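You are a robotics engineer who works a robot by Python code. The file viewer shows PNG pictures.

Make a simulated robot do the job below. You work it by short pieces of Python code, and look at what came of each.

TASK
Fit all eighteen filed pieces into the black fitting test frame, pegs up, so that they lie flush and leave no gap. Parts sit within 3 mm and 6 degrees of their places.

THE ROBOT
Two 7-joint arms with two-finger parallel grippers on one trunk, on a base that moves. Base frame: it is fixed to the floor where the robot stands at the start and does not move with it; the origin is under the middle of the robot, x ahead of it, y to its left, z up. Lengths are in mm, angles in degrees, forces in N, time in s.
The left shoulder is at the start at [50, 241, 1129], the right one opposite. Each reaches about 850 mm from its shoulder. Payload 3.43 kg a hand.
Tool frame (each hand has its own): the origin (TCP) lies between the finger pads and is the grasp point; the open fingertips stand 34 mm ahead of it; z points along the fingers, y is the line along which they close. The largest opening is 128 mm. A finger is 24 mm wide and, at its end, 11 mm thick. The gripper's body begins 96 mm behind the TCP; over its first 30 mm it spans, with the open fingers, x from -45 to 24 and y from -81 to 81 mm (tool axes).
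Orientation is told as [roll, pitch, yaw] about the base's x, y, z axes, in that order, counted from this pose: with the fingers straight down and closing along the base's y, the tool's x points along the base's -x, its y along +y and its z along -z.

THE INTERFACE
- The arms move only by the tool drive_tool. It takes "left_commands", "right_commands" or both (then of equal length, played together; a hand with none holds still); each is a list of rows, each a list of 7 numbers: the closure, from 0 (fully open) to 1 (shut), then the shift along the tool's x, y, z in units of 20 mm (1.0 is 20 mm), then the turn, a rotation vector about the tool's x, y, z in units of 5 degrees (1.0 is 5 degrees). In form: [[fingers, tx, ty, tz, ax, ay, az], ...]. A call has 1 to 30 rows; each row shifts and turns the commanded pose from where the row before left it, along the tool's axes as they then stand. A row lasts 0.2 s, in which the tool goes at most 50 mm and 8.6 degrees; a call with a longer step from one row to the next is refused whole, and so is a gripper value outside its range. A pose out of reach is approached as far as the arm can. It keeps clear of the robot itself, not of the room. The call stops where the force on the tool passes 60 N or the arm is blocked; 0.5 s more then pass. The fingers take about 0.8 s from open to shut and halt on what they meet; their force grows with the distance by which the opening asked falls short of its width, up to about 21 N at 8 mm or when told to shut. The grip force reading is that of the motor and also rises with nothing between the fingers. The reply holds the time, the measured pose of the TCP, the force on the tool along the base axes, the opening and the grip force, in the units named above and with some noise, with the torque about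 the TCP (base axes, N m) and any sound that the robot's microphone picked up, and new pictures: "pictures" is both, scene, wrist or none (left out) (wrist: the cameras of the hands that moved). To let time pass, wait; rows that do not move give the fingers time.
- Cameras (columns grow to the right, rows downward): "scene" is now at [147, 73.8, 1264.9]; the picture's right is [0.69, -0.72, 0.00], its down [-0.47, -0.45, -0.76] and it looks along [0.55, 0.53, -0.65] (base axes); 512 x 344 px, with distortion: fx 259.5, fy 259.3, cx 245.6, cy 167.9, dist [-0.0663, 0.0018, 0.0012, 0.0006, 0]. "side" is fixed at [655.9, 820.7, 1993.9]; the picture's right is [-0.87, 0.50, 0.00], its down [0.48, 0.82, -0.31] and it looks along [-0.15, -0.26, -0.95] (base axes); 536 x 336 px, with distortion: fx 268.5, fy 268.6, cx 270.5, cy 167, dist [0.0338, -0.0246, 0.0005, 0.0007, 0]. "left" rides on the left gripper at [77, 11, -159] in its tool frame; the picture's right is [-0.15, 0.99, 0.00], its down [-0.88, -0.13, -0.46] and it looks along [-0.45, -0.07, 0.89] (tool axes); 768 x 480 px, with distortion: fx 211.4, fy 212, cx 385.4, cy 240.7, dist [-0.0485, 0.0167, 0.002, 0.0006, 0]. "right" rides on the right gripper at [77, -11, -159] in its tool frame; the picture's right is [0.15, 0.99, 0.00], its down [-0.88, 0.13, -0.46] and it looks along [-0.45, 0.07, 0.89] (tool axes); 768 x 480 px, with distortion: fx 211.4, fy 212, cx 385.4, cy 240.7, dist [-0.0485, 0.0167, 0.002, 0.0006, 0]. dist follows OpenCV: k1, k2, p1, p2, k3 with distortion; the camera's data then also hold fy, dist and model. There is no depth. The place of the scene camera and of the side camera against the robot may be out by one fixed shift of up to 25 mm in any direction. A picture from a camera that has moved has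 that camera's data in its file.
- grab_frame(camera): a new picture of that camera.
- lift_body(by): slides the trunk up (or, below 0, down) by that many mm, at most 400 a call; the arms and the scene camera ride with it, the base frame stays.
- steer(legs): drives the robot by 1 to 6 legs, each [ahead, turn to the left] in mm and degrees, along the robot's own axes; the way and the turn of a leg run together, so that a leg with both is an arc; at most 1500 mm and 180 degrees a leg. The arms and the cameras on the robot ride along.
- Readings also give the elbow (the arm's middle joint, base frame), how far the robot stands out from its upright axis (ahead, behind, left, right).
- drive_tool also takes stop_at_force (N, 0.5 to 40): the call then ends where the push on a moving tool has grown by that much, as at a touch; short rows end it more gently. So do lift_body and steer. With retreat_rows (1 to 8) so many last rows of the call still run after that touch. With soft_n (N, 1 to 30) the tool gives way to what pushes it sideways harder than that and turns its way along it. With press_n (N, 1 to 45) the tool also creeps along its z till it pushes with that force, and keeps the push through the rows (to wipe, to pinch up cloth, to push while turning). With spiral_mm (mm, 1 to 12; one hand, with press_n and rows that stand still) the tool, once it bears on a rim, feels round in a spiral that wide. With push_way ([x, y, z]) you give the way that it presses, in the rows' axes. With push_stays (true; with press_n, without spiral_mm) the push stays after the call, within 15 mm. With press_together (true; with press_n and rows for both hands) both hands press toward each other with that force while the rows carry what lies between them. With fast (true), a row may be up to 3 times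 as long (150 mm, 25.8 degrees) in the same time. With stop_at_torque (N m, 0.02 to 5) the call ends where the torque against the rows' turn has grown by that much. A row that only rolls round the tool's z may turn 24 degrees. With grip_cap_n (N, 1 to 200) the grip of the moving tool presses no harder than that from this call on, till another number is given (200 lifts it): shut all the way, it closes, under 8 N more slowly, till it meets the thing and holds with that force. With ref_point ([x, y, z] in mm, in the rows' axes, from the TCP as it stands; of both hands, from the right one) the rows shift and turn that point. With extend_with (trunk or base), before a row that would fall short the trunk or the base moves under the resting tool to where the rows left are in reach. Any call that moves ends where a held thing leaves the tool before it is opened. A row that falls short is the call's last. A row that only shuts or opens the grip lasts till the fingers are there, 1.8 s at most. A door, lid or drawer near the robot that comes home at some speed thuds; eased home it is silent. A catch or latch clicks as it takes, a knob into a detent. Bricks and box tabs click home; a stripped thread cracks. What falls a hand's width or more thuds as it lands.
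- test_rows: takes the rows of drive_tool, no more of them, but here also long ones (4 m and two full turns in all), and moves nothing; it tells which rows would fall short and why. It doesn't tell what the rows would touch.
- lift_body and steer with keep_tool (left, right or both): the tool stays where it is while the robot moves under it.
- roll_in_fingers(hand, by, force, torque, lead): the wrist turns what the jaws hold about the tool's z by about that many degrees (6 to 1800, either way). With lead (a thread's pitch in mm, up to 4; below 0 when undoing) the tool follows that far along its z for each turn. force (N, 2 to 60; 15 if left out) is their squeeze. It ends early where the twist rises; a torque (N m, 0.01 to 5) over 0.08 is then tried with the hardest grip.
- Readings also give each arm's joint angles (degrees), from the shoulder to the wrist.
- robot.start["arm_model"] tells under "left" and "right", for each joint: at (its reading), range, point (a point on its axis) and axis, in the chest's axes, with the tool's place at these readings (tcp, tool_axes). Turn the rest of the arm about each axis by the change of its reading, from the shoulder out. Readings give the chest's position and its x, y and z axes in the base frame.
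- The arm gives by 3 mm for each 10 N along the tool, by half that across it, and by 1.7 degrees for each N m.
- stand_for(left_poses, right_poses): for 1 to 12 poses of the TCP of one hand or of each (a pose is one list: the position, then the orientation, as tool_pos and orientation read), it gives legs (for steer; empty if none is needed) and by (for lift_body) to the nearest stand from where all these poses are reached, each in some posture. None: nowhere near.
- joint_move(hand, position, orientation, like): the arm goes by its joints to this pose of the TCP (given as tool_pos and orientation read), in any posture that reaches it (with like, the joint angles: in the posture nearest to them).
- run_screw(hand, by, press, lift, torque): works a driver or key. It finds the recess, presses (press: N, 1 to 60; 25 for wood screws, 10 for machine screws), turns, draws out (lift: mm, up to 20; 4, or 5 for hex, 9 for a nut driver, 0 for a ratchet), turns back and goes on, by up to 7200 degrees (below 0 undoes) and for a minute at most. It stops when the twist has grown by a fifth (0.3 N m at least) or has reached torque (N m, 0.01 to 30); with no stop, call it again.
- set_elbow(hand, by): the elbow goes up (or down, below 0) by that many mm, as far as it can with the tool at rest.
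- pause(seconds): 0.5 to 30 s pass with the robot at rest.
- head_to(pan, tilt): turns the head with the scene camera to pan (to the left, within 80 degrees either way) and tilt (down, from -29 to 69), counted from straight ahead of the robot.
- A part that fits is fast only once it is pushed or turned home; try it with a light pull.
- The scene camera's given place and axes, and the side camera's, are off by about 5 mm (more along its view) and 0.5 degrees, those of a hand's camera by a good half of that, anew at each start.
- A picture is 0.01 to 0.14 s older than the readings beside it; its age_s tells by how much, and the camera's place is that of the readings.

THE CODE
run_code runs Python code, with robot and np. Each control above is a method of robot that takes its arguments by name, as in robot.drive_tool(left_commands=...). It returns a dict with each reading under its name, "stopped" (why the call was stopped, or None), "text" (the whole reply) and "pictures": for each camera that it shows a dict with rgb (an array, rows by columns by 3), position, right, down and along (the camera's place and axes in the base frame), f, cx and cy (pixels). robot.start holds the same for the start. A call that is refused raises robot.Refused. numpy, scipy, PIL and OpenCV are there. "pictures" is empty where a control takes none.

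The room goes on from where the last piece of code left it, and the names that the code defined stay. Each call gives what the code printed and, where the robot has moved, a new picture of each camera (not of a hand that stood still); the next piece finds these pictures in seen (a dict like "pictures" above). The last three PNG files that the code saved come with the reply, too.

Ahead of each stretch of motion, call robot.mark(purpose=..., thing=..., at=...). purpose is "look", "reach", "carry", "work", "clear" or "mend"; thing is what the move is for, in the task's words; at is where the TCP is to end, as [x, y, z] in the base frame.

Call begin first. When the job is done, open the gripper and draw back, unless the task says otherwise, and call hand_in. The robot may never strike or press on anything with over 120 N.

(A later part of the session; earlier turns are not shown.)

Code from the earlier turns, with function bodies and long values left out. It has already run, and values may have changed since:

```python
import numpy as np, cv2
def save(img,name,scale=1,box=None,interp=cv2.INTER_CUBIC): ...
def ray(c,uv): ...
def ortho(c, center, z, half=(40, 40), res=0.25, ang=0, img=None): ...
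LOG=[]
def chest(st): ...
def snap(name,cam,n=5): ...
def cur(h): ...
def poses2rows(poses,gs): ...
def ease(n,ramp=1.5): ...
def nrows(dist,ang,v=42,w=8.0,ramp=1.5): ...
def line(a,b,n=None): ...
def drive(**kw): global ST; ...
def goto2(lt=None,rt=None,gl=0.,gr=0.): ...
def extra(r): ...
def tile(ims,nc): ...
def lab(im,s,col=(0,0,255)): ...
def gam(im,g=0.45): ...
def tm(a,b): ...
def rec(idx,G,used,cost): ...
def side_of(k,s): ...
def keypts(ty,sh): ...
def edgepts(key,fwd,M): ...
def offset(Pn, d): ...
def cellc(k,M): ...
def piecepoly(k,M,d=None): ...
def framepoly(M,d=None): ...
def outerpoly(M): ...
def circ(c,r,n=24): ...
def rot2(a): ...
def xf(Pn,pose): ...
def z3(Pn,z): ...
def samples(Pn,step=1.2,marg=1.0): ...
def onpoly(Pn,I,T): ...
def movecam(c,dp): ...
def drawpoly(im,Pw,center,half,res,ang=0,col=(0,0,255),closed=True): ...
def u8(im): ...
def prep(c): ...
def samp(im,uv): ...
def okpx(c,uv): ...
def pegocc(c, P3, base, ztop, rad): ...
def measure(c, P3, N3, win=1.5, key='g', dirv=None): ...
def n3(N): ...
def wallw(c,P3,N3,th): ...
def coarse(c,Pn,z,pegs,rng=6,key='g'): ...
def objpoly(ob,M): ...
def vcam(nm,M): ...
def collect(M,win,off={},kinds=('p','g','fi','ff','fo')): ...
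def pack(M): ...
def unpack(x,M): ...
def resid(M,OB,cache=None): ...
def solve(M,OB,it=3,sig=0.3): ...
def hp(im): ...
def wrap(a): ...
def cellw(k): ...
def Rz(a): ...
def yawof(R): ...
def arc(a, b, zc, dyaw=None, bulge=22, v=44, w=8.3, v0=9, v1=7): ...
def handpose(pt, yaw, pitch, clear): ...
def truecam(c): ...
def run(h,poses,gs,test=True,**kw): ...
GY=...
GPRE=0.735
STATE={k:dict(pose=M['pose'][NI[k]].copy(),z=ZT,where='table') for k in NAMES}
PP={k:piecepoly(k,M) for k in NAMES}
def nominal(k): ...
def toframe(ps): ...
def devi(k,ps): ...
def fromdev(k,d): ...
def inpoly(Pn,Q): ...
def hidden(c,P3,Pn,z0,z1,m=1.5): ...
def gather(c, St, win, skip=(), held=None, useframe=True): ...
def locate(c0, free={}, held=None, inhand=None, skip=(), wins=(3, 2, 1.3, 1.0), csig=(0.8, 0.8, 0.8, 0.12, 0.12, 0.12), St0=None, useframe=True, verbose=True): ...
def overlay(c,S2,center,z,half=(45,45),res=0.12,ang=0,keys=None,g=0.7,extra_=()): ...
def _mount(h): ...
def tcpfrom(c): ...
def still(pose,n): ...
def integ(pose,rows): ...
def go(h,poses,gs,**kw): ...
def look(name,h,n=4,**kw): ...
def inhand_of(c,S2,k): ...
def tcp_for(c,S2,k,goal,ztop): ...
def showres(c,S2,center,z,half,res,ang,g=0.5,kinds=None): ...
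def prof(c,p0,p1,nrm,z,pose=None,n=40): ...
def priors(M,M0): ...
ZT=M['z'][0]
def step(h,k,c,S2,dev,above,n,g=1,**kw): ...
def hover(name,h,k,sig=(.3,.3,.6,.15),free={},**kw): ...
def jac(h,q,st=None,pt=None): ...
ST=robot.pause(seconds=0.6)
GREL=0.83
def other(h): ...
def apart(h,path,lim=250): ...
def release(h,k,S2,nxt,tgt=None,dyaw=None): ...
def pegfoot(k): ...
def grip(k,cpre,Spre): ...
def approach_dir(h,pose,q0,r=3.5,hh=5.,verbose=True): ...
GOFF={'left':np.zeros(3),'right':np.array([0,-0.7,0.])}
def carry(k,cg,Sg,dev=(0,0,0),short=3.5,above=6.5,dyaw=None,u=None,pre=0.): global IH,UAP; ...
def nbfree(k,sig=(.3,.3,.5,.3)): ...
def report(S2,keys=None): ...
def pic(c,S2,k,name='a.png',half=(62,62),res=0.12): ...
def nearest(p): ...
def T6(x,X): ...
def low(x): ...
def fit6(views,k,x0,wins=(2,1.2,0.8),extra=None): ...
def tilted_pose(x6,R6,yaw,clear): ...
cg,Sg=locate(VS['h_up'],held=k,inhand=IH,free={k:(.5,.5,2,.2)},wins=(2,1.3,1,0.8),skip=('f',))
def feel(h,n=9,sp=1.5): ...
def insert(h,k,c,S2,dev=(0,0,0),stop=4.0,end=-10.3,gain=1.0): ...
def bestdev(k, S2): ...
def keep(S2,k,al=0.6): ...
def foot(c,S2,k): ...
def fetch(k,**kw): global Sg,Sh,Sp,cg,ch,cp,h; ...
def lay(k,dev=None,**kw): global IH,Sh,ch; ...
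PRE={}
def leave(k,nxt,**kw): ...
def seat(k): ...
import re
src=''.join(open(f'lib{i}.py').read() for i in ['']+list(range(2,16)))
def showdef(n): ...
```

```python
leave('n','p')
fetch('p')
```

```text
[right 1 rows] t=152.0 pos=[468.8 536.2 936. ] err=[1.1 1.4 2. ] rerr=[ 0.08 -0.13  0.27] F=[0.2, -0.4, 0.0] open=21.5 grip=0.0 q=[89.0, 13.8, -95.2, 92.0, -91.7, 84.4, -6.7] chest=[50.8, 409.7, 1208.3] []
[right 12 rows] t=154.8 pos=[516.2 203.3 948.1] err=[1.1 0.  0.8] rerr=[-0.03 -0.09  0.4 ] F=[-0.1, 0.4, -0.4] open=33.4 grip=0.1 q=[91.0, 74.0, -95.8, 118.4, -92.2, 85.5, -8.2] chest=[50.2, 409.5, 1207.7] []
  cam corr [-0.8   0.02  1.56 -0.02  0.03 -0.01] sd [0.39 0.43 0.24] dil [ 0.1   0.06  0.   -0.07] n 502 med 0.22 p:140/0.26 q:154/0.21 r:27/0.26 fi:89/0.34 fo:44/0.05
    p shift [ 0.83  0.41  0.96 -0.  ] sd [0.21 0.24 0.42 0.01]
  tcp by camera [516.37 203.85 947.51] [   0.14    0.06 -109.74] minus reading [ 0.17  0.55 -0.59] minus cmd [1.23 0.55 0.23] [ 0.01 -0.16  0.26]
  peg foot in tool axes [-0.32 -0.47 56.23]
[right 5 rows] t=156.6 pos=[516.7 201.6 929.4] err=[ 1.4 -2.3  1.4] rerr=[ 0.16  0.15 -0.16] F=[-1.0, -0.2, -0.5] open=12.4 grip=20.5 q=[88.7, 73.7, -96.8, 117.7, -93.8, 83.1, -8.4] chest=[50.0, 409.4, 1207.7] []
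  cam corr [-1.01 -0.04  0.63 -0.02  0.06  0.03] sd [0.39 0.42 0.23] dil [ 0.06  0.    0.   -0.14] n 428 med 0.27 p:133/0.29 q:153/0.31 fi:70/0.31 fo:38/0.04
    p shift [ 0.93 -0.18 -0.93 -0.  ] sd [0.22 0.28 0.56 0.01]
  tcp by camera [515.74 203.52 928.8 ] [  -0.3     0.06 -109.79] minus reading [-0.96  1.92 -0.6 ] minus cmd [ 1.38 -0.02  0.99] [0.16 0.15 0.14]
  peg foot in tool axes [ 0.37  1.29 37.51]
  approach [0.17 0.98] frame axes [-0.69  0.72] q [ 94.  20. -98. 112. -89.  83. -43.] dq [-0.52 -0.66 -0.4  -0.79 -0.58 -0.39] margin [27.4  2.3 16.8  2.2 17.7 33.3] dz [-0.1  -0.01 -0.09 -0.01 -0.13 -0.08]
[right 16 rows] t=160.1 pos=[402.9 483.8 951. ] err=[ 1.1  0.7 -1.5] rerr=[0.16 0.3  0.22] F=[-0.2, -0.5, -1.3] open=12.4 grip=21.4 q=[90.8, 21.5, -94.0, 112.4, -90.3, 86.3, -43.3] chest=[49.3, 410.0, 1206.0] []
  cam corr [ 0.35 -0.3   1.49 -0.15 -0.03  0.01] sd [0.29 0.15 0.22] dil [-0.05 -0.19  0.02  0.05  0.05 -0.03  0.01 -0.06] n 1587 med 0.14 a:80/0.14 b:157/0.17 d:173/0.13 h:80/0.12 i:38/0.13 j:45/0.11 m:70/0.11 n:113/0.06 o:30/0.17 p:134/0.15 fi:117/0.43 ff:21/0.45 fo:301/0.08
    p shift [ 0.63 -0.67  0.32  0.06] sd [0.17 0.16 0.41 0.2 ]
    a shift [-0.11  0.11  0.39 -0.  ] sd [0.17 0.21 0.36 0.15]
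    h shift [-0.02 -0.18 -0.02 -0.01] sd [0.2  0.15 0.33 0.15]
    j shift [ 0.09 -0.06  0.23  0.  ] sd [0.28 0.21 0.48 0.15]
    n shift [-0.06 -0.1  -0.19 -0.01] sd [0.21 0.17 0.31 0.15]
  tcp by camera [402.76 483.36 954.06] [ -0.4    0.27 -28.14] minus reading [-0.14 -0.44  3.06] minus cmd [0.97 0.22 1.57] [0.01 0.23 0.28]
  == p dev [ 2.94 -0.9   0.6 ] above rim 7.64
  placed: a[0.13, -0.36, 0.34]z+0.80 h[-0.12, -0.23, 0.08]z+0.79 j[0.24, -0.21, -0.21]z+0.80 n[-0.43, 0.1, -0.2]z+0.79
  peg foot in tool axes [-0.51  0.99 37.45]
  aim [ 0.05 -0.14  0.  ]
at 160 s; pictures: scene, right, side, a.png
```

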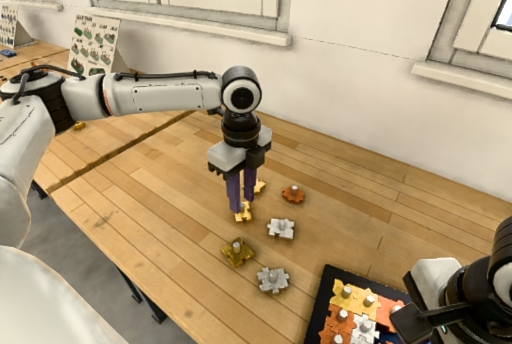

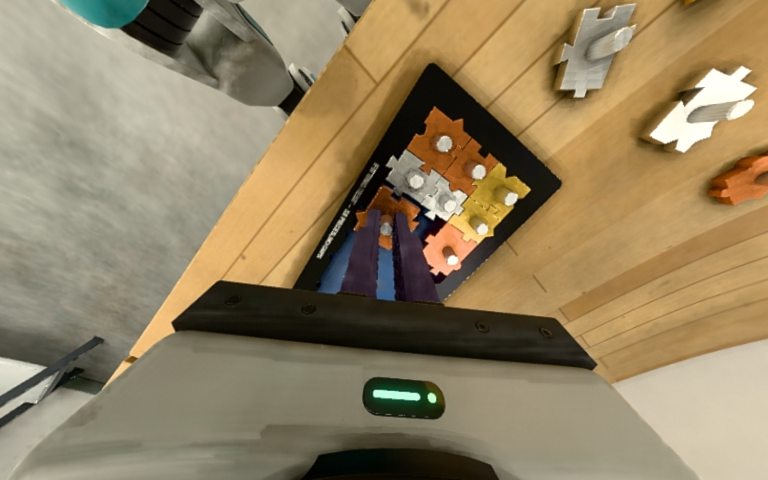

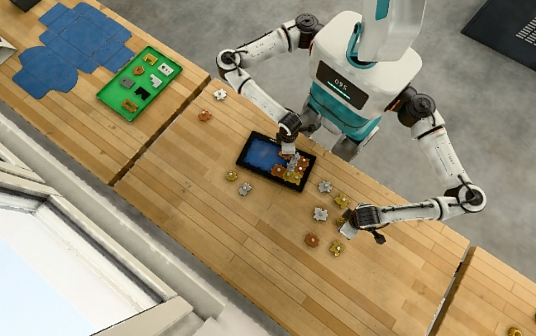

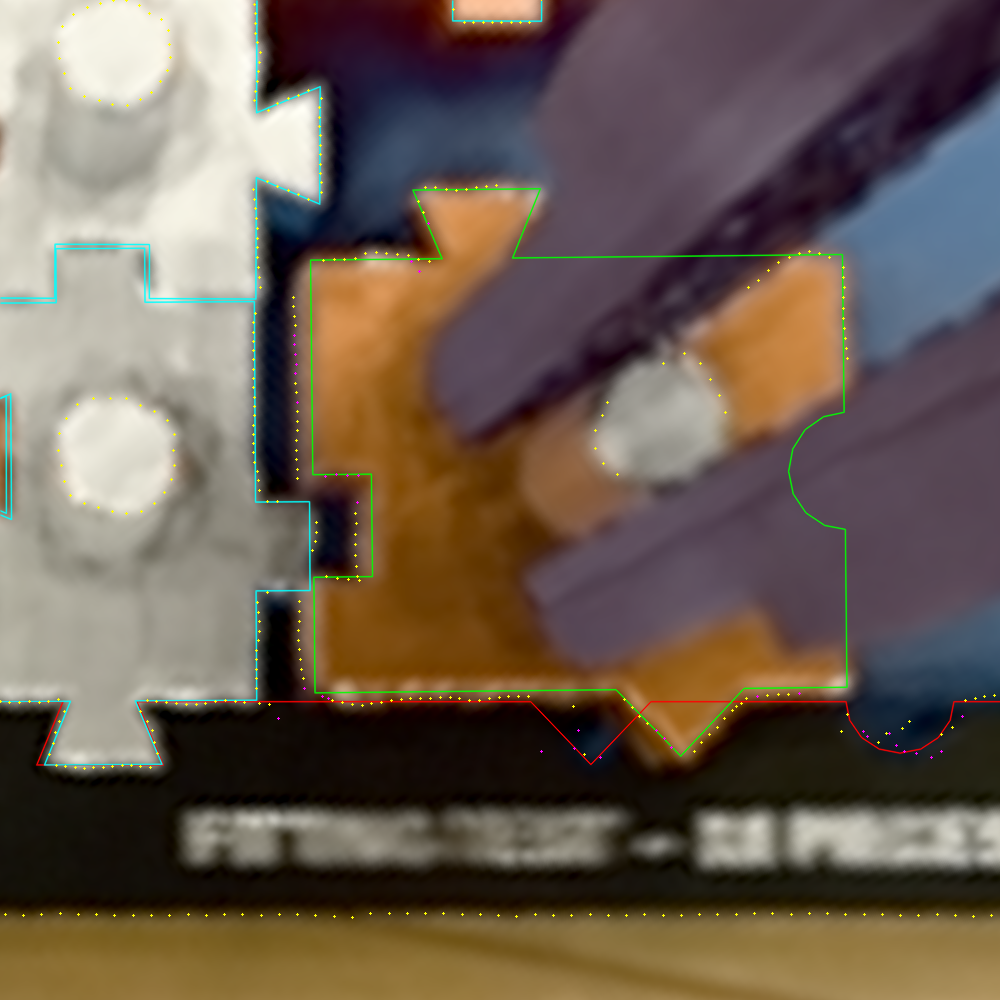

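```python
print(seat('p'))
```

```text
insert: correction [-2.89  0.76 -0.6 ] from 7.64
[right 12 rows] t=162.7 pos=[401.9 485.8 937.7] err=[ 0.2 -0.3  1.6] rerr=[ 0.05 -0.33 -0.06] F=[1.1, -0.2, 3.3] open=12.4 grip=21.3 q=[89.3, 20.8, -95.3, 111.9, -92.5, 85.1, -42.4] chest=[49.0, 409.9, 1206.1] []
  cam corr [-1.44 -0.05  0.35 -0.09  0.05 -0.03] sd [0.27 0.14 0.23] dil [-0.05  0.15  0.01  0.25 -0.07 -0.05  0.01 -0.05] n 1476 med 0.16 a:89/0.11 b:113/0.20 d:132/0.19 h:80/0.12 i:38/0.24 j:45/0.13 m:69/0.13 n:102/0.05 o:29/0.15 p:136/0.16 fi:144/0.41 ff:15/0.46 fo:283/0.07
    p shift [-0.11 -0.04  0.15 -0.  ] sd [0.14 0.13 0.35 0.15]
    a shift [-0.17  0.08  0.14 -0.01] sd [0.15 0.17 0.32 0.1 ]
    h shift [ 0.04 -0.07 -0.02 -0.  ] sd [0.17 0.14 0.32 0.1 ]
    j shift [0.06 0.01 0.24 0.  ] sd [0.24 0.19 0.41 0.1 ]
    n shift [ 0.05 -0.08 -0.09  0.  ] sd [0.19 0.16 0.31 0.1 ]
  tcp by camera [401.72 485.99 936.71] [ -0.32   0.21 -28.72] minus reading [-0.18  0.19 -0.99] minus cmd [0.72 0.01 1.77] [0.05 0.09 0.23]
  == p dev [ 0.18 -0.24  0.17] above rim -9.71
  placed: a[0.02, -0.43, 0.32]z+0.79 h[-0.09, -0.19, 0.07]z+0.80 j[0.23, -0.18, -0.06]z+0.80 n[-0.36, 0.14, -0.21]z+0.80
height -9.712631266262065
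-9.712631266262065
at 163 s; pictures: scene, right, side, b.png
```

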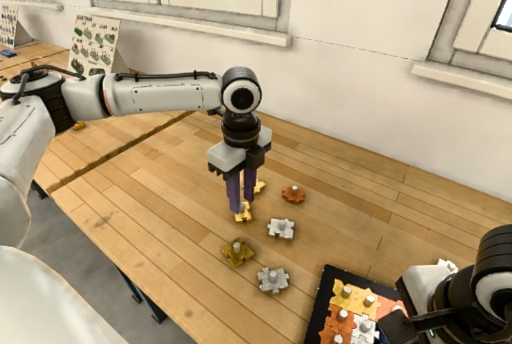

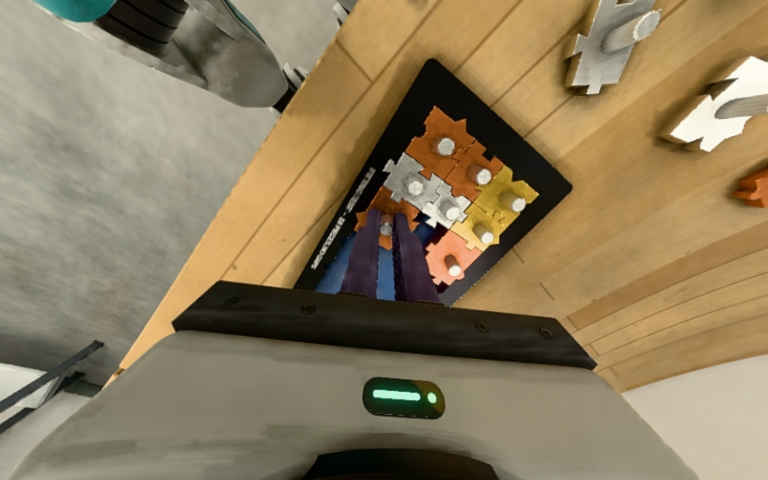

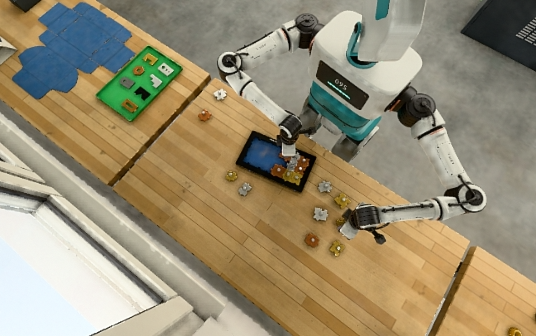

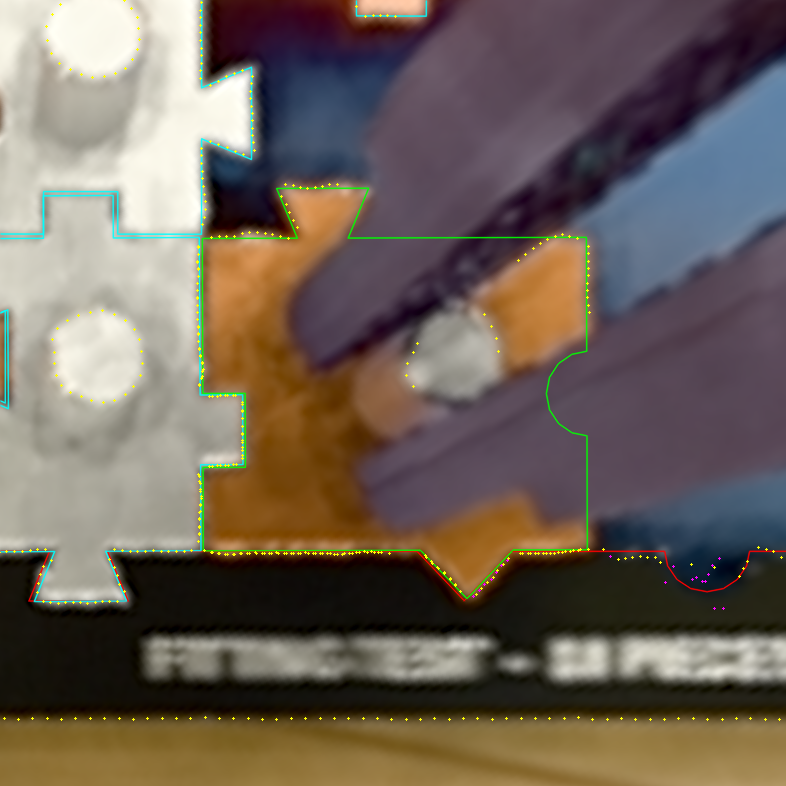

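```python
leave('p','r')
PRE['e']=look('e_pre2','left',free={'e':(1,1,2,.01)}); foot(*PRE['e'],'e')
fetch('e')
```

```text
[right 1 rows] t=163.9 pos=[402.1 485.8 937.8] err=[ 0.9 -0.2  2.4] rerr=[0.1  0.13 0.19] F=[-0.8, -0.6, -0.9] open=21.5 grip=0.1 q=[89.2, 20.8, -95.3, 111.8, -92.3, 85.1, -42.6] chest=[49.1, 410.0, 1206.1] []
[right 15 rows] t=167.4 pos=[519.   68.6 948. ] err=[-1.2  0.5  0.7] rerr=[ 0.19 -0.07 -0.  ] F=[0.1, 0.4, 0.3] open=34.4 grip=0.1 q=[86.9, 92.4, -91.2, 112.3, -91.4, 85.7, -32.4] chest=[49.2, 410.4, 1205.9] []
  cam corr [-0.53  0.06  0.29 -0.01  0.04  0.01] sd [0.45 0.42 0.54] dil [ 0.    0.    0.   -0.03] n 348 med 0.2 q:176/0.21 r:124/0.15
    r shift [ 0.07 -0.11  0.   -0.  ] sd [0.35 0.3  0.37 0.01]
  tcp by camera [519.96  69.24 946.69] [   0.02    0.3  -110.12] minus reading [ 0.96  0.64 -1.31] minus cmd [-0.26  1.13 -0.59] [ 0.27 -0.13 -0.12]
  peg foot in tool axes [-1.34  0.72 55.4 ]
  cam corr [ 0.41  0.08 -0.59  0.05  0.03 -0.  ] sd [0.36 0.39 0.3 ] dil [0.   0.   0.   0.19] n 723 med 0.19 c:98/0.69 d:62/0.19 e:169/0.16 f:144/0.13 g:170/0.21
    e shift [-0.18  0.1  -0.14 -0.  ] sd [0.18 0.22 0.47 0.01]
  tcp by camera [356.79 860.79 946.26] [ -0.16  -0.09 -70.  ] minus reading [ 0.09  0.59 -0.04] minus cmd [-0.35 -0.8  -0.75] [-0.07  0.05  0.01]
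  peg foot in tool axes [ 0.96  0.74 54.97]
[left 5 rows] t=169.2 pos=[357.8 862.2 926.7] err=[ 0.2  0.2 -1.3] rerr=[-0.2   0.25 -0.  ] F=[-0.5, -0.2, -0.6] open=12.3 grip=21.4 q=[79.1, 66.5, -84.6, 106.9, 84.7, -87.0, -47.4] chest=[49.2, 410.3, 1205.8] []
  cam corr [-0.43  0.13 -0.49  0.05  0.07 -0.01] sd [0.34 0.36 0.29] dil [0.   0.   0.   0.27] n 625 med 0.25 c:135/0.32 e:122/0.30 f:125/0.19 g:170/0.20
    e shift [-0.47 -0.45 -0.11  0.  ] sd [0.24 0.25 0.5  0.01]
  tcp by camera [357.08 862.7  927.23] [ -0.28   0.02 -70.03] minus reading [-0.72  0.5   0.53] minus cmd [-0.81  0.07 -1.31] [-0.12  0.31 -0.02]
  peg foot in tool axes [-1.1  -0.75 35.95]
  approach [ 0.71 -0.71] frame axes [0.99 0.15] q [ 89.  11. -93.  97.  89. -87.  54.] dq [-0.46 -0.63 -0.39 -0.9  -0.47  0.42] margin [83.2  2.3 43.6  2.2 30.  81. ] dz [-0.09 -0.01 -0.08 -0.01 -0.1   0.09]
[left 17 rows] t=173.0 pos=[431.2 512.3 950.5] err=[-0.9 -1.  -0.4] rerr=[-0.15 -0.09 -0.39] F=[0.7, 0.1, -1.9] open=12.3 grip=20.8 q=[83.8, 11.3, -86.8, 97.8, 84.4, -92.3, 53.8] chest=[49.4, 410.3, 1206.0] []
  cam corr [ 1.13 -0.6   0.21 -0.01  0.05  0.01] sd [0.3  0.17 0.19] dil [-0.15 -0.03 -0.   -0.03  0.11  0.09  0.   -0.    0.    0.22] n 1474 med 0.15 a:43/0.09 b:96/0.24 d:172/0.14 e:103/0.17 h:80/0.15 i:38/0.13 m:79/0.13 n:45/0.08 o:30/0.07 p:91/0.11 fi:146/0.69 ff:35/0.15 fo:305/0.08
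    e shift [ 0.27  0.27 -0.31  0.02] sd [0.19 0.2  0.51 0.2 ]
    a shift [-0.02 -0.04  0.06  0.  ] sd [0.19 0.25 0.43 0.15]
    i shift [0.06 0.09 0.01 0.  ] sd [0.2  0.22 0.43 0.15]
    j shift [-0.03  0.02 -0.   -0.  ] sd [0.31 0.32 0.6  0.15]
    n shift [-0.01 -0.03  0.01 -0.  ] sd [0.3  0.28 0.44 0.15]
    o shift [-0.16  0.15  0.01 -0.01] sd [0.28 0.26 0.48 0.15]
    p shift [-0.29 -0.06  0.06 -0.  ] sd [0.15 0.24 0.3  0.15]
  tcp by camera [431.26 513.51 951.57] [ -0.38   0.01 -14.78] minus reading [0.06 1.21 1.07] minus cmd [-0.81  0.19  0.66] [-0.1   0.02 -0.26]
  == e dev [-3.12 -0.6  -0.58] above rim 6.68
  placed: a[0.12, -0.44, 0.32]z+0.80 i[-0.04, 0.04, -0.11]z+0.80 j[0.18, -0.21, -0.16]z+0.80 n[-0.38, 0.11, -0.17]z+0.80 o[-0.04, 0.34, 0.3]z+0.79 p[0.06, -0.5, 0.23]z+0.80
  peg foot in tool axes [-1.29 -0.43 35.93]
  aim [-0.08 -0.16  0.  ]
at 173 s; pictures: scene, right, left, side, a.png
```

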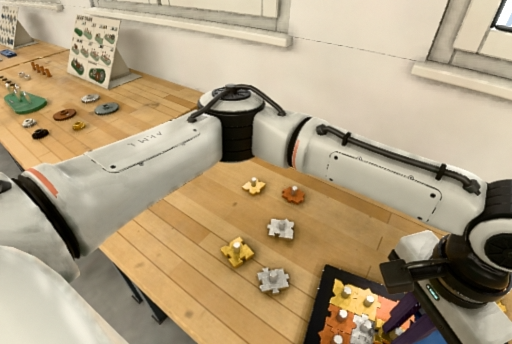

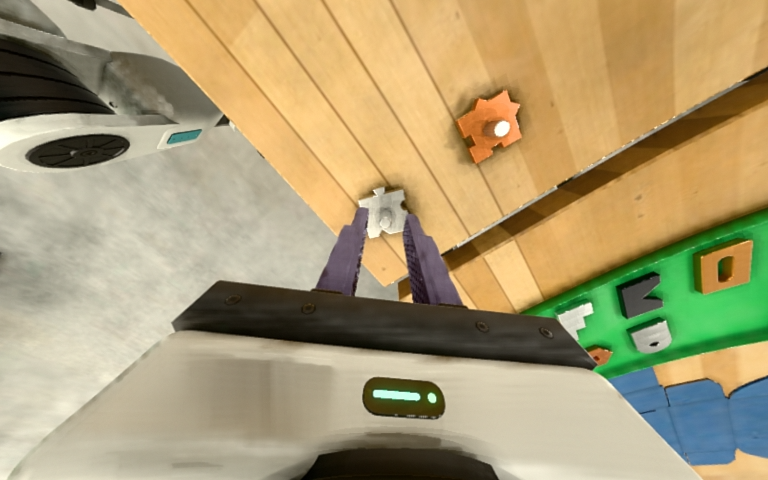

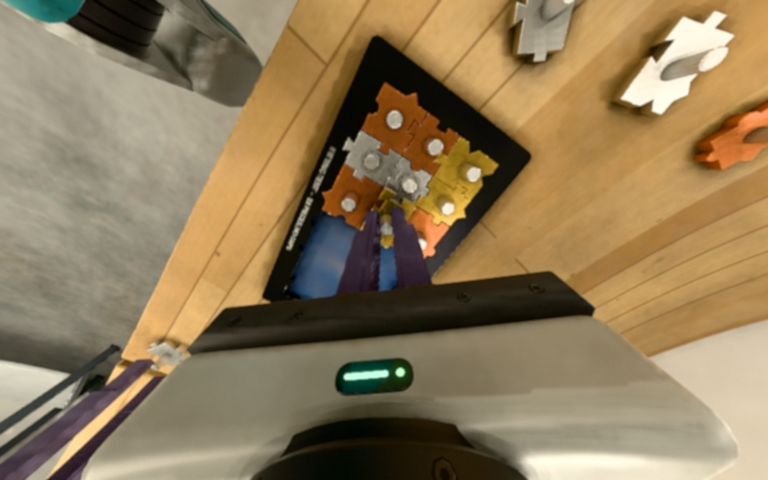

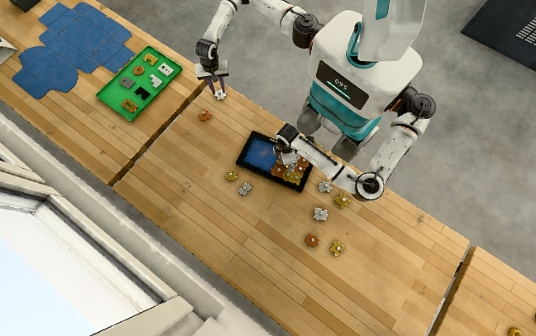

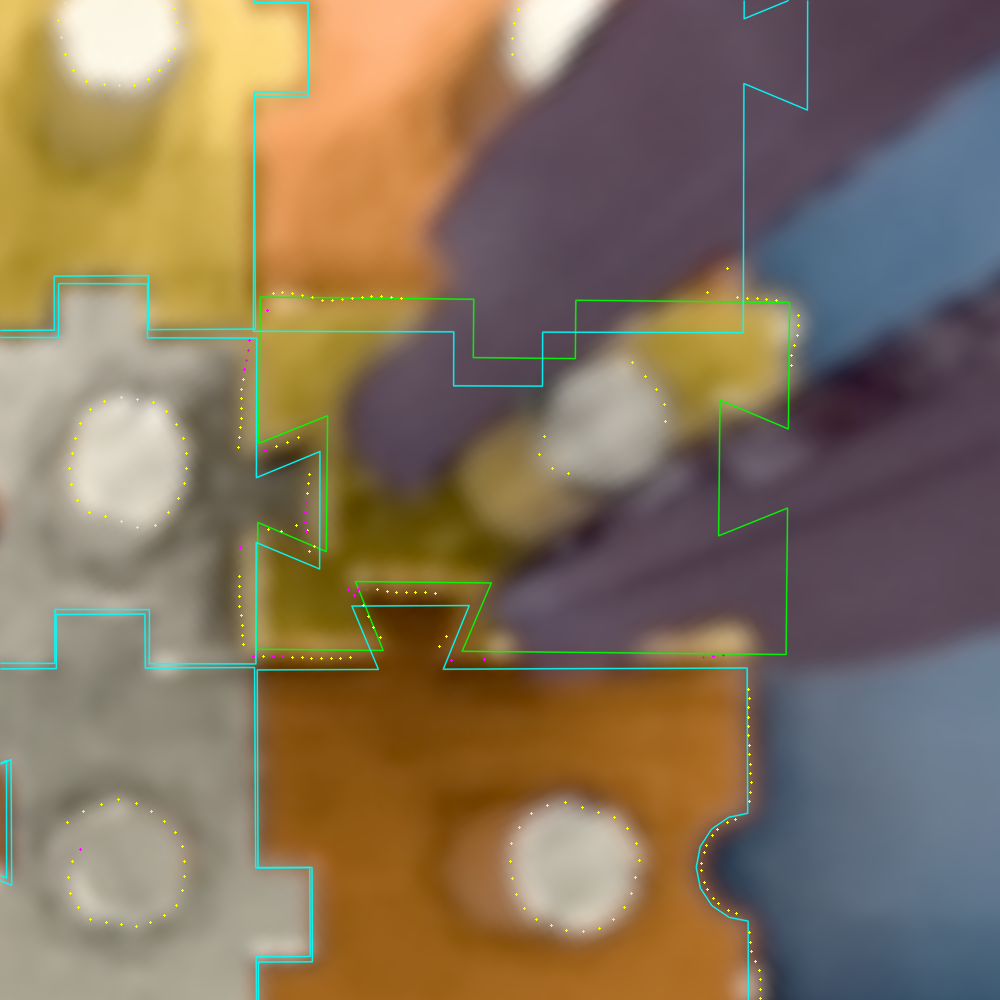

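```python
print(seat('e'))
```

```text
insert: correction [3.04 0.44 0.58] from 6.68
[left 12 rows] t=175.6 pos=[433.6 511.5 934.3] err=[ 0.2  0.2 -0.3] rerr=[0.1  0.06 0.4 ] F=[0.7, 0.4, 1.6] open=12.3 grip=21.3 q=[82.3, 10.7, -88.0, 96.7, 82.7, -91.2, 54.4] chest=[49.1, 410.3, 1206.0] []
  cam corr [ 0.86  0.51 -0.23 -0.01  0.1   0.04] sd [0.27 0.15 0.18] dil [-0.16  0.07 -0.    0.16  0.15  0.04 -0.09 -0.    0.01  0.15] n 1497 med 0.16 a:43/0.16 b:82/0.22 d:132/0.17 e:105/0.32 h:80/0.14 i:38/0.08 j:45/0.28 m:77/0.13 n:71/0.10 o:30/0.07 p:128/0.11 fi:135/0.46 ff:27/0.28 fo:303/0.08
    e shift [ 0.16 -0.03  0.42  0.02] sd [0.17 0.17 0.44 0.15]
    a shift [ 0.04  0.02  0.13 -0.  ] sd [0.19 0.21 0.39 0.1 ]
    i shift [ 0.09  0.02 -0.04  0.  ] sd [0.18 0.19 0.37 0.1 ]
    j shift [-0.05  0.11  0.23 -0.  ] sd [0.22 0.18 0.43 0.1 ]
    n shift [ 0.05 -0.01  0.1   0.  ] sd [0.22 0.19 0.35 0.1 ]
    o shift [-0.07  0.06  0.03 -0.  ] sd [0.24 0.22 0.41 0.1 ]
    p shift [-0.13  0.02  0.06 -0.  ] sd [0.13 0.16 0.26 0.1 ]
  tcp by camera [433.54 511.75 935.59] [ -0.38   0.12 -13.77] minus reading [-0.06  0.25  1.29] minus cmd [-0.49  0.56  1.49] [-0.05  0.12  0.23]
  == e dev [-0.3   0.29  0.84] above rim -9.29
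  placed: a[0.12, -0.38, 0.42]z+0.80 i[0.01, 0.09, -0.15]z+0.80 j[0.08, -0.18, 0.07]z+0.80 n[-0.35, 0.16, -0.07]z+0.80 o[-0.05, 0.34, 0.32]z+0.80 p[0.02, -0.49, 0.27]z+0.80
height -9.288328238908207
-9.288328238908207
at 176 s; pictures: scene, left, side, b.png
```

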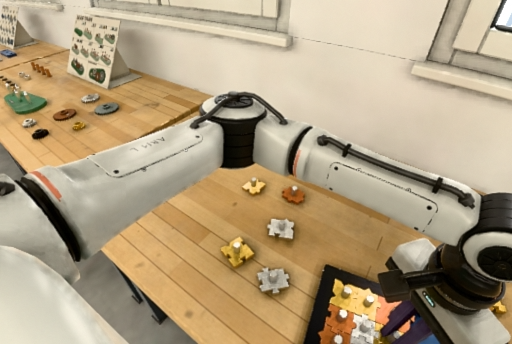

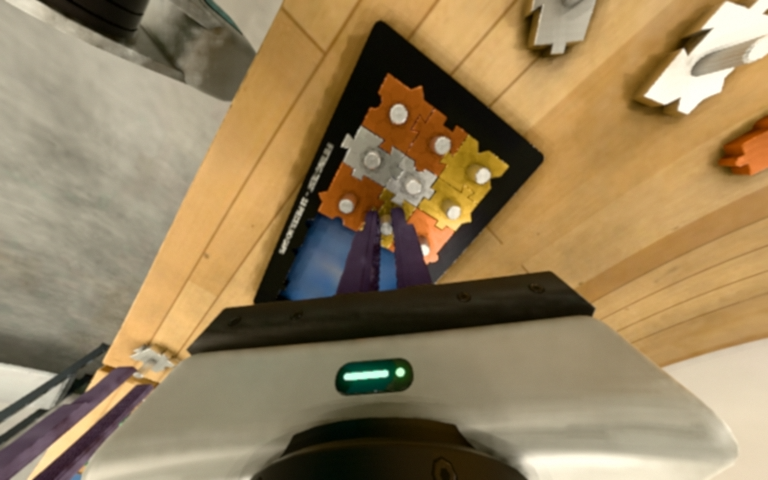

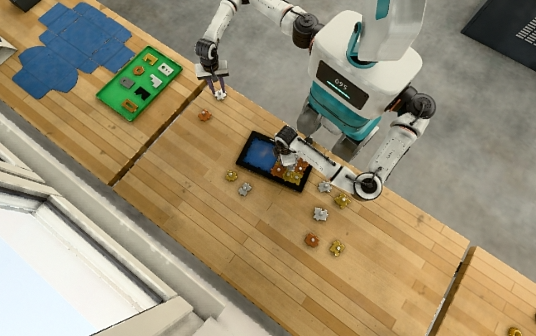

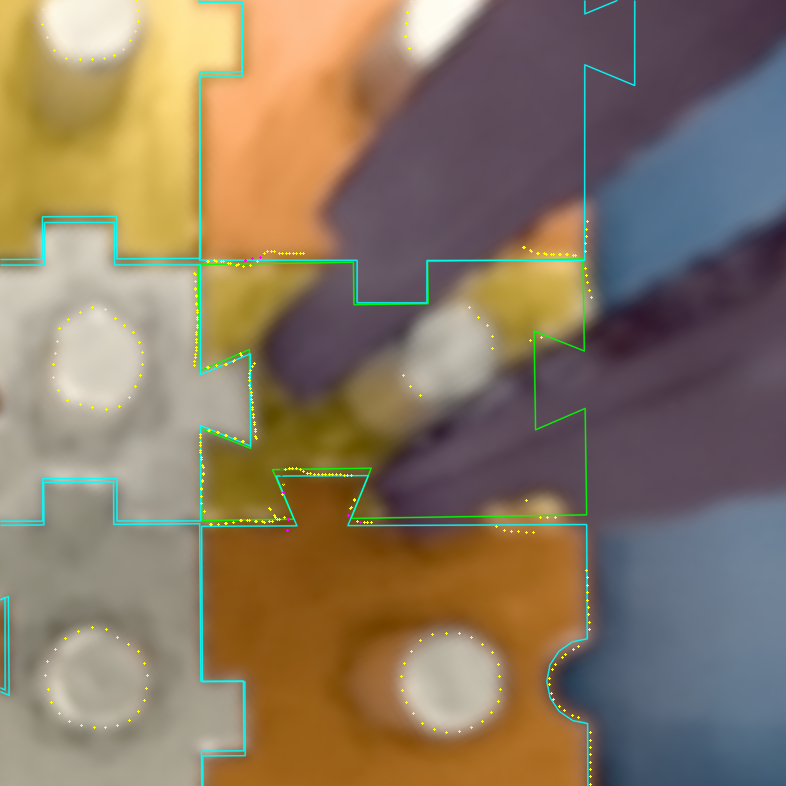

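```python
leave('e','g')
fetch('g')
```

```text
[left 1 rows] t=176.4 pos=[431.9 511.3 934.2] err=[-2.  -0.  -0.3] rerr=[0.04 0.05 0.14] F=[1.0, 0.2, 0.3] open=22.3 grip=0.1 q=[82.2, 10.7, -88.1, 96.7, 82.6, -91.1, 54.4] chest=[49.2, 410.3, 1206.0] []
[left 14 rows] t=179.6 pos=[422.7 922.5 947.4] err=[-0.7 -0.1  0.1] rerr=[-0.14 -0.04 -0.3 ] F=[0.4, 0.2, 0.9] open=34.3 grip=0.2 q=[82.4, 57.3, -82.7, 83.7, 86.1, -90.3, -21.8] chest=[49.1, 410.2, 1205.5] []
  cam corr [ 0.33  0.31 -0.07  0.09  0.07  0.13] sd [0.46 0.33 0.38] dil [0.   0.   0.   0.03] n 813 med 0.25 b:167/0.24 c:188/0.41 d:174/0.22 f:68/0.21 g:120/0.36
    g shift [-0.17  0.5   0.9  -0.  ] sd [0.3  0.27 0.65 0.01]
  tcp by camera [422.59 923.44 948.81] [ -0.12   0.04 -30.19] minus reading [-0.11  0.94  1.41] minus cmd [-0.85  0.8   1.53] [-0.08  0.09 -0.19]
  peg foot in tool axes [-0.78  0.2  57.53]
[left 5 rows] t=181.5 pos=[422.7 921.7 925.2] err=[-0.9 -2.  -2.8] rerr=[-0.19 -0.12 -0.01] F=[-0.3, 0.5, 0.3] open=12.4 grip=20.9 q=[80.6, 57.1, -84.0, 83.4, 85.3, -87.3, -21.6] chest=[49.2, 410.2, 1205.5] []
  cam corr [-0.72  0.16  0.25  0.07  0.14 -0.04] sd [0.46 0.36 0.4 ] dil [ 0.  0.  0. -0.] n 643 med 0.33 b:124/0.41 c:186/0.39 d:144/0.19 f:17/0.12 g:93/0.35
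    g shift [-0.31 -0.26 -3.85 -0.  ] sd [0.44 0.3  0.72 0.01]
  tcp by camera [422.76 922.67 926.05] [ -0.02   0.   -30.2 ] minus reading [0.06 0.97 0.85] minus cmd [-1.49 -0.41 -0.78] [-0.08  0.08 -0.15]
  peg foot in tool axes [-0.08  0.29 34.77]
  approach [ 0.82 -0.57] frame axes [0.95 0.32] q [ 88.   3. -91.  79.  89. -88.  49.] dq [-0.45 -0.66 -0.33 -1.15 -0.35  0.44] margin [138.5   2.3  48.9   2.4  32.8 141.2] dz [-0.09 -0.   -0.07 -0.01 -0.07  0.09]
STOPPED stopped in row 13 (left hand): the held thing left the tool; the commanded pose is now the measured one
[left 19 rows] t=184.4 pos=[464.6 673.3 979.6] err=[-29.  174.   29.9] rerr=[ 0.36  0.11 -8.67] F=[-0.3, -1.1, 0.3] open=0.0 grip=16.0 q=[86.1, 30.8, -82.7, 94.8, 87.0, -95.8, 27.5] chest=[48.9, 410.4, 1205.2] ['stopped in row 13 (left hand): the held thing left the tool; the commanded pose is now the measured one']
Traceback (most recent call last):
  File "code76", line 2, in <module>
    fetch('g')
    ~~~~~^^^^^
AssertionError
at 184 s; pictures: scene, left, side
```

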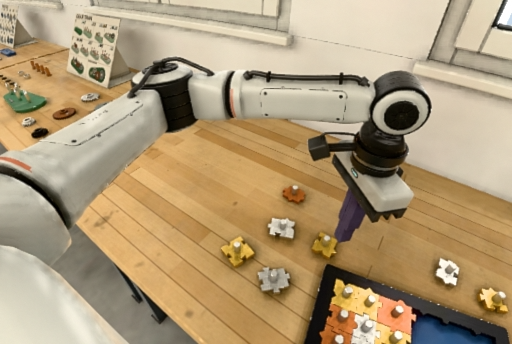

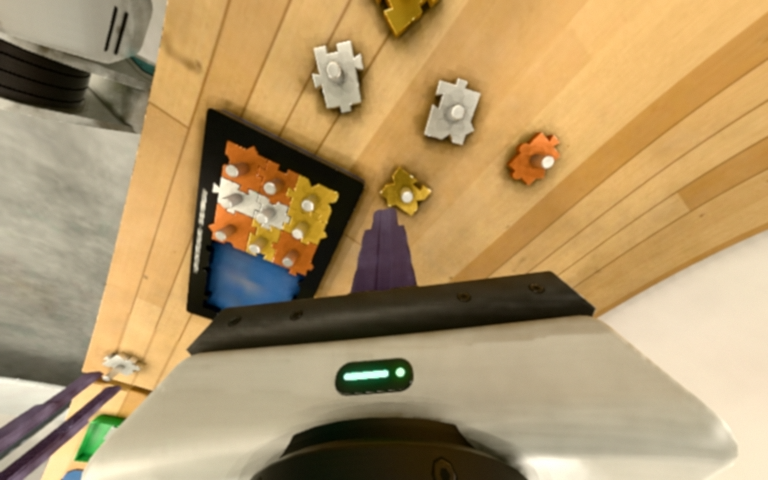

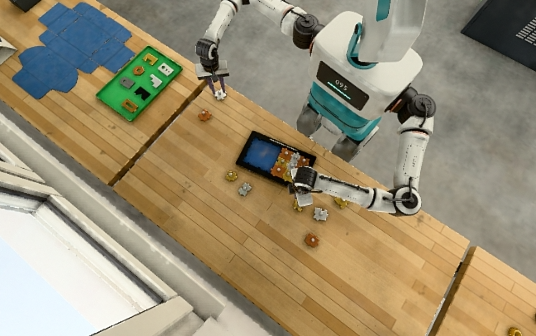

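```python
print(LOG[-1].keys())
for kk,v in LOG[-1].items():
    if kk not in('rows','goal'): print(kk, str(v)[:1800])
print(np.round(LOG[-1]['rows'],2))
for n in ['snap','ortho','save','overlay','gather','nominal','inhand_of','cur','drive','extra','line','integ','truecam']: showdef(n)
```

```text
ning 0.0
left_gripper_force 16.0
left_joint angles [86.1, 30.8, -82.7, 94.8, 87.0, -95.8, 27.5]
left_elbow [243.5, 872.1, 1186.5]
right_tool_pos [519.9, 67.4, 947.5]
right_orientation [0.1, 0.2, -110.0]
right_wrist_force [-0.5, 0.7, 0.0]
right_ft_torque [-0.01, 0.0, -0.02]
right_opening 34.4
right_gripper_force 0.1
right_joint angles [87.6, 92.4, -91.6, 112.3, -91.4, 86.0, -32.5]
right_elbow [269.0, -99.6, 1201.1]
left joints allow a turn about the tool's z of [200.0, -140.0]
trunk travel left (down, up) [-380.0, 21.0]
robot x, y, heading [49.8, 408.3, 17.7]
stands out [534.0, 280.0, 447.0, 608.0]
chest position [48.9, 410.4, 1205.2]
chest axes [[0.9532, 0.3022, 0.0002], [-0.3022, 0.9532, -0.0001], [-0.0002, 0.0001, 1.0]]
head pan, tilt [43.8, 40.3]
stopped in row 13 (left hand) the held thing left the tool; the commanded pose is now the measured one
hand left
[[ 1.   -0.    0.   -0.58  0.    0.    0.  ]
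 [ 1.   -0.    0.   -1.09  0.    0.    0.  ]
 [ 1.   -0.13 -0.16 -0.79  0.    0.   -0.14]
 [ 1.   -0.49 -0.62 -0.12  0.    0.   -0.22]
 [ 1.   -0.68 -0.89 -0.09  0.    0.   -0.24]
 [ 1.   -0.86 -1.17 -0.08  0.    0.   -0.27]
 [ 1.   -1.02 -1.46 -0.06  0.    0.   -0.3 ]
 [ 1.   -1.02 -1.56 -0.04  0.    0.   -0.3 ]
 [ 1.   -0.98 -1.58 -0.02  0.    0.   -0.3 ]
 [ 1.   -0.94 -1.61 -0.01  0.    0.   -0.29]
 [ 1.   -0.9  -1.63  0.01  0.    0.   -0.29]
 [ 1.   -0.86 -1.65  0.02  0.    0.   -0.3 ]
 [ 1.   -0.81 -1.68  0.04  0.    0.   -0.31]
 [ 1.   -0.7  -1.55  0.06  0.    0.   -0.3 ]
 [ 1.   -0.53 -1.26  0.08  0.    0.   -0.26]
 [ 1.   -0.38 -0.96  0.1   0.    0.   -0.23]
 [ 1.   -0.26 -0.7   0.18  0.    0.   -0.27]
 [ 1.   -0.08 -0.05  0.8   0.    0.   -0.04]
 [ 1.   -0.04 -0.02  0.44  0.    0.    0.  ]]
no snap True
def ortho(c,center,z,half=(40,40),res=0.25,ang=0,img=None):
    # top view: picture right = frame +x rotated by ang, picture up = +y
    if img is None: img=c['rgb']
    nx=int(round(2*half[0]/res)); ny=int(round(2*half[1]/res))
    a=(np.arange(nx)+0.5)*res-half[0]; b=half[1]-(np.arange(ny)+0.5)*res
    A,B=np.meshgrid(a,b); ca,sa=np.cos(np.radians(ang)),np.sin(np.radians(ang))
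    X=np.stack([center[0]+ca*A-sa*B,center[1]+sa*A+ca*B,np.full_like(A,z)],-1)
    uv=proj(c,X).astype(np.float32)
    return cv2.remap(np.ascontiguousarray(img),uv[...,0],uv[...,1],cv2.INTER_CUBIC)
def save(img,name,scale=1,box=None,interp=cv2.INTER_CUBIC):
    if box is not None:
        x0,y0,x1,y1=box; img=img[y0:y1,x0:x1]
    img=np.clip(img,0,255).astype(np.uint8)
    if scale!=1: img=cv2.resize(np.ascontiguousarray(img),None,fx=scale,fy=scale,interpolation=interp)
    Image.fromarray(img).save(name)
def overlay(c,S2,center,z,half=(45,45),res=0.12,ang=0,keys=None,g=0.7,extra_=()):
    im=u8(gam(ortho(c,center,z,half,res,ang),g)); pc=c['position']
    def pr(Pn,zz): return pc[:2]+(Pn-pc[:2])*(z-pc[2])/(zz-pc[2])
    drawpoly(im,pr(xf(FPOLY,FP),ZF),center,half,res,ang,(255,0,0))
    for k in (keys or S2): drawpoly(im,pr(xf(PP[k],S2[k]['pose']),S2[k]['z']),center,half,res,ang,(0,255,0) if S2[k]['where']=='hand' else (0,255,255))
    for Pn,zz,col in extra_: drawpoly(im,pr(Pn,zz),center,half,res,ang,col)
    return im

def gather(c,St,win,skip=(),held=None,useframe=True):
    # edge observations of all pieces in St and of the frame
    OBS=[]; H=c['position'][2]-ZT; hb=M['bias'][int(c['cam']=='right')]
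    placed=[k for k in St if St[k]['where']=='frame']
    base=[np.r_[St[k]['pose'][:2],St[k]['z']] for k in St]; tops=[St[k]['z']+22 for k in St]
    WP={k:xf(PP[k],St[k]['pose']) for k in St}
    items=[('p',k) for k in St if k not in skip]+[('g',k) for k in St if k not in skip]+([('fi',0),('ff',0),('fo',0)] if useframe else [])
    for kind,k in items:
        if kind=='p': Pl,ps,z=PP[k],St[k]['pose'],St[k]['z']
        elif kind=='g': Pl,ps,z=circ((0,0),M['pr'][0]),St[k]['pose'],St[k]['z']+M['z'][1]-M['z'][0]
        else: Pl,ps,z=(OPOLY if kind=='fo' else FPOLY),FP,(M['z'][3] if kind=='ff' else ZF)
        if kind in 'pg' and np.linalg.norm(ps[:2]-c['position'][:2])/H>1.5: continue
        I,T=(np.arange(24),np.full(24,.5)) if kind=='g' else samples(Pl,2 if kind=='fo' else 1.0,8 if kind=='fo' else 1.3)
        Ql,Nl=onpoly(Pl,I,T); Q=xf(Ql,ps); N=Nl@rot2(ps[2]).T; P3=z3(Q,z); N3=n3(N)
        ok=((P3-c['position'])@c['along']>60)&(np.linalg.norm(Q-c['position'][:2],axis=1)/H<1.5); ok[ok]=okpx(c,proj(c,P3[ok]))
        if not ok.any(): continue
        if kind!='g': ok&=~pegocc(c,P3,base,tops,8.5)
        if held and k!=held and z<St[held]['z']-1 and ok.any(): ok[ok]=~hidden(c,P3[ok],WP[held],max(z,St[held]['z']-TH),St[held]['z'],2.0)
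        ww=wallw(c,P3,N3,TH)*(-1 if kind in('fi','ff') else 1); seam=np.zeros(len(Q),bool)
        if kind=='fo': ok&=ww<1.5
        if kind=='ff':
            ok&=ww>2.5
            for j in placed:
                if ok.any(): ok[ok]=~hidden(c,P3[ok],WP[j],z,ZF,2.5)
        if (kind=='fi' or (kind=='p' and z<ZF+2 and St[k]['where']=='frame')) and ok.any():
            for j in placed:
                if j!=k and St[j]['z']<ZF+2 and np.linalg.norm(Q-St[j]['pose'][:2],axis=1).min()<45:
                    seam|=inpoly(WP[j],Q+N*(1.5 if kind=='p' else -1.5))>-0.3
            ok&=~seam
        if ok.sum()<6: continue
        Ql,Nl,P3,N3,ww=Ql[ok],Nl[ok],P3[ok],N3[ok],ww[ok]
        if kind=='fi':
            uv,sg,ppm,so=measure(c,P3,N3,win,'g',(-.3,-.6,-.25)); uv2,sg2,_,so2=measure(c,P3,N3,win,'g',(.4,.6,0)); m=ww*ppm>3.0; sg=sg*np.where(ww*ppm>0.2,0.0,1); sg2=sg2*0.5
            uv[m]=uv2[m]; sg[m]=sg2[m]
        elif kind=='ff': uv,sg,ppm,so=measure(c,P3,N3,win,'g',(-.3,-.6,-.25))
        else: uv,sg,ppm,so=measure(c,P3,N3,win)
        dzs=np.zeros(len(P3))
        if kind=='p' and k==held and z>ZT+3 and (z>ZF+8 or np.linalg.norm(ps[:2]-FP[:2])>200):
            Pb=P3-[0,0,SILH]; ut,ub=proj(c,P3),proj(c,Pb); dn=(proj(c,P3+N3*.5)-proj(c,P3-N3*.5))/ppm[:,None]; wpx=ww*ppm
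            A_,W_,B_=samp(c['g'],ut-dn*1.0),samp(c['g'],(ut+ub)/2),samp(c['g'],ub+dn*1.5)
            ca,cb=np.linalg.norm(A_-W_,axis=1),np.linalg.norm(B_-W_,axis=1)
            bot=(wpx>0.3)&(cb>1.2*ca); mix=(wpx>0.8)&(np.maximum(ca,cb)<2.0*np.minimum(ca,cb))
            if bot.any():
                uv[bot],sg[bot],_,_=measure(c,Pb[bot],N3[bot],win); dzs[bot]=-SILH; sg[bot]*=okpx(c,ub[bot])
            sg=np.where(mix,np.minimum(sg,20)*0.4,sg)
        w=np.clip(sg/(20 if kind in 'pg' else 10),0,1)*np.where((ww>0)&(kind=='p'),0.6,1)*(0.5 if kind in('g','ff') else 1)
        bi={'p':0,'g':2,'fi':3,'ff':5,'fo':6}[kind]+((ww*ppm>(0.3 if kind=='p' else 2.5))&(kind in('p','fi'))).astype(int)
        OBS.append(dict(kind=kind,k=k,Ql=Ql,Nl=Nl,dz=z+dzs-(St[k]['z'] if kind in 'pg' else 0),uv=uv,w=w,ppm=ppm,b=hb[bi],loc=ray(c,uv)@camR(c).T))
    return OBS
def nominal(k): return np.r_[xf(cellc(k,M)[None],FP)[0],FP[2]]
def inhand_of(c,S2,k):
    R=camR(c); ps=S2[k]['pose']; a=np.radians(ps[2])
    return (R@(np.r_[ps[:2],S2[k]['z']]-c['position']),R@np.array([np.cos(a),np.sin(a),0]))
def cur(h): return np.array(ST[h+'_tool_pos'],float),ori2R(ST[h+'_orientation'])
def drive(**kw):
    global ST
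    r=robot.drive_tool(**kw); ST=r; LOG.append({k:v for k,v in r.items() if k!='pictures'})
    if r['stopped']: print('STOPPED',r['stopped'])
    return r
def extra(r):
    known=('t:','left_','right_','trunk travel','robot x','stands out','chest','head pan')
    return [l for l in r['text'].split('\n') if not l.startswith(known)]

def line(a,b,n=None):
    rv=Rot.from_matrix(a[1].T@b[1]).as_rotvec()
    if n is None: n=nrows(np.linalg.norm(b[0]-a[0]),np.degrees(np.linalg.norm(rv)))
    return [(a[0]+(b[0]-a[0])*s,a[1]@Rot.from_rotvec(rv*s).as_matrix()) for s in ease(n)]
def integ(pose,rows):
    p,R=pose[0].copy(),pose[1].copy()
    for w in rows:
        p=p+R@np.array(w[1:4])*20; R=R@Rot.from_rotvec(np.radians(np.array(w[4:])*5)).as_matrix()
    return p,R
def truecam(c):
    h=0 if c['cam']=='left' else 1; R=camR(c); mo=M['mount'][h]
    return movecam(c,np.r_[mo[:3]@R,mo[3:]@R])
at 184 s; pictures: none, as the robot has not moved
```

```python
c=snap('g_fall','left',4); c['closed']=True; prep(c)
STATE['g']['where']='table'
Sx={k:v for k,v in STATE.items() if k!='g'}
ct,S2=locate(c,St0=Sx,free={j:(1,1,2,.01) for j in 'bcdf'})
print(tcpfrom(ct)[0],cur('left')[0])
X=ray(ct,np.array([[405.,191.]]))[0]; P=ct['position']+X*(ZT-ct['position'][2])/X[2]; print(P)
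save(gam(ortho(ct,P[:2],ZT,(45,45),0.12),0.8),'a.png')
save(overlay(ct,S2,(420,680),ZT,(180,220),0.45),'b.png')
print(PP['g'].round(1)); print(STATE['g'], Sg['g'])
```

```text
cam corr [ 0.03  0.53  1.08  0.1  -0.    0.07] sd [0.39 0.31 0.28] dil [-0.09  0.06  0.05  0.02  0.24  0.08 -0.13] n 1895 med 0.16 a:38/0.16 b:194/0.14 c:55/0.15 d:192/0.11 e:32/0.14 f:151/0.13 h:70/0.13 i:38/0.11 m:82/0.22 n:103/0.15 o:30/0.13 p:84/0.11 fi:183/0.28 ff:133/0.15 fo:222/0.11
    b shift [ 0.29 -0.48 -0.05 -0.  ] sd [0.17 0.19 0.26 0.01]
    c shift [ 0.45 -0.2  -0.59 -0.  ] sd [0.33 0.38 0.87 0.01]
    d shift [-0.04 -0.53 -0.03 -0.  ] sd [0.21 0.25 0.27 0.01]
    f shift [-0.31 -0.33  0.08 -0.  ] sd [0.33 0.36 0.41 0.01]
[464.8  674.81 980.35] [464.6 673.3 979.6]
[461.71 701.75 891.28]
[[-18.8  23.8]
 [ -6.6  23.8]
 [  0.   16.9]
 [  6.6  23.8]
 [ 18.8  23.8]
 [ 18.8  -0.5]
 [ 25.6  -7. ]
 [ 18.8 -13.5]
 [ 18.8 -23.8]
 [  6.6 -23.8]
 [ -0.  -16.9]
 [ -6.6 -23.8]
 [-18.8 -23.8]
 [-18.8   3. ]
 [-11.9   0.1]
 [-11.9  13.9]
 [-18.8  11. ]]
{'pose': array([422.96, 922.88, -74.16]), 'z': np.float64(891.2824047950168), 'where': 'table'} {'pose': array([422.96, 922.88, -74.16]), 'z': np.float64(891.2824016609529), 'where': 'table'}
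at 184 s; pictures: a.png, b.png
```

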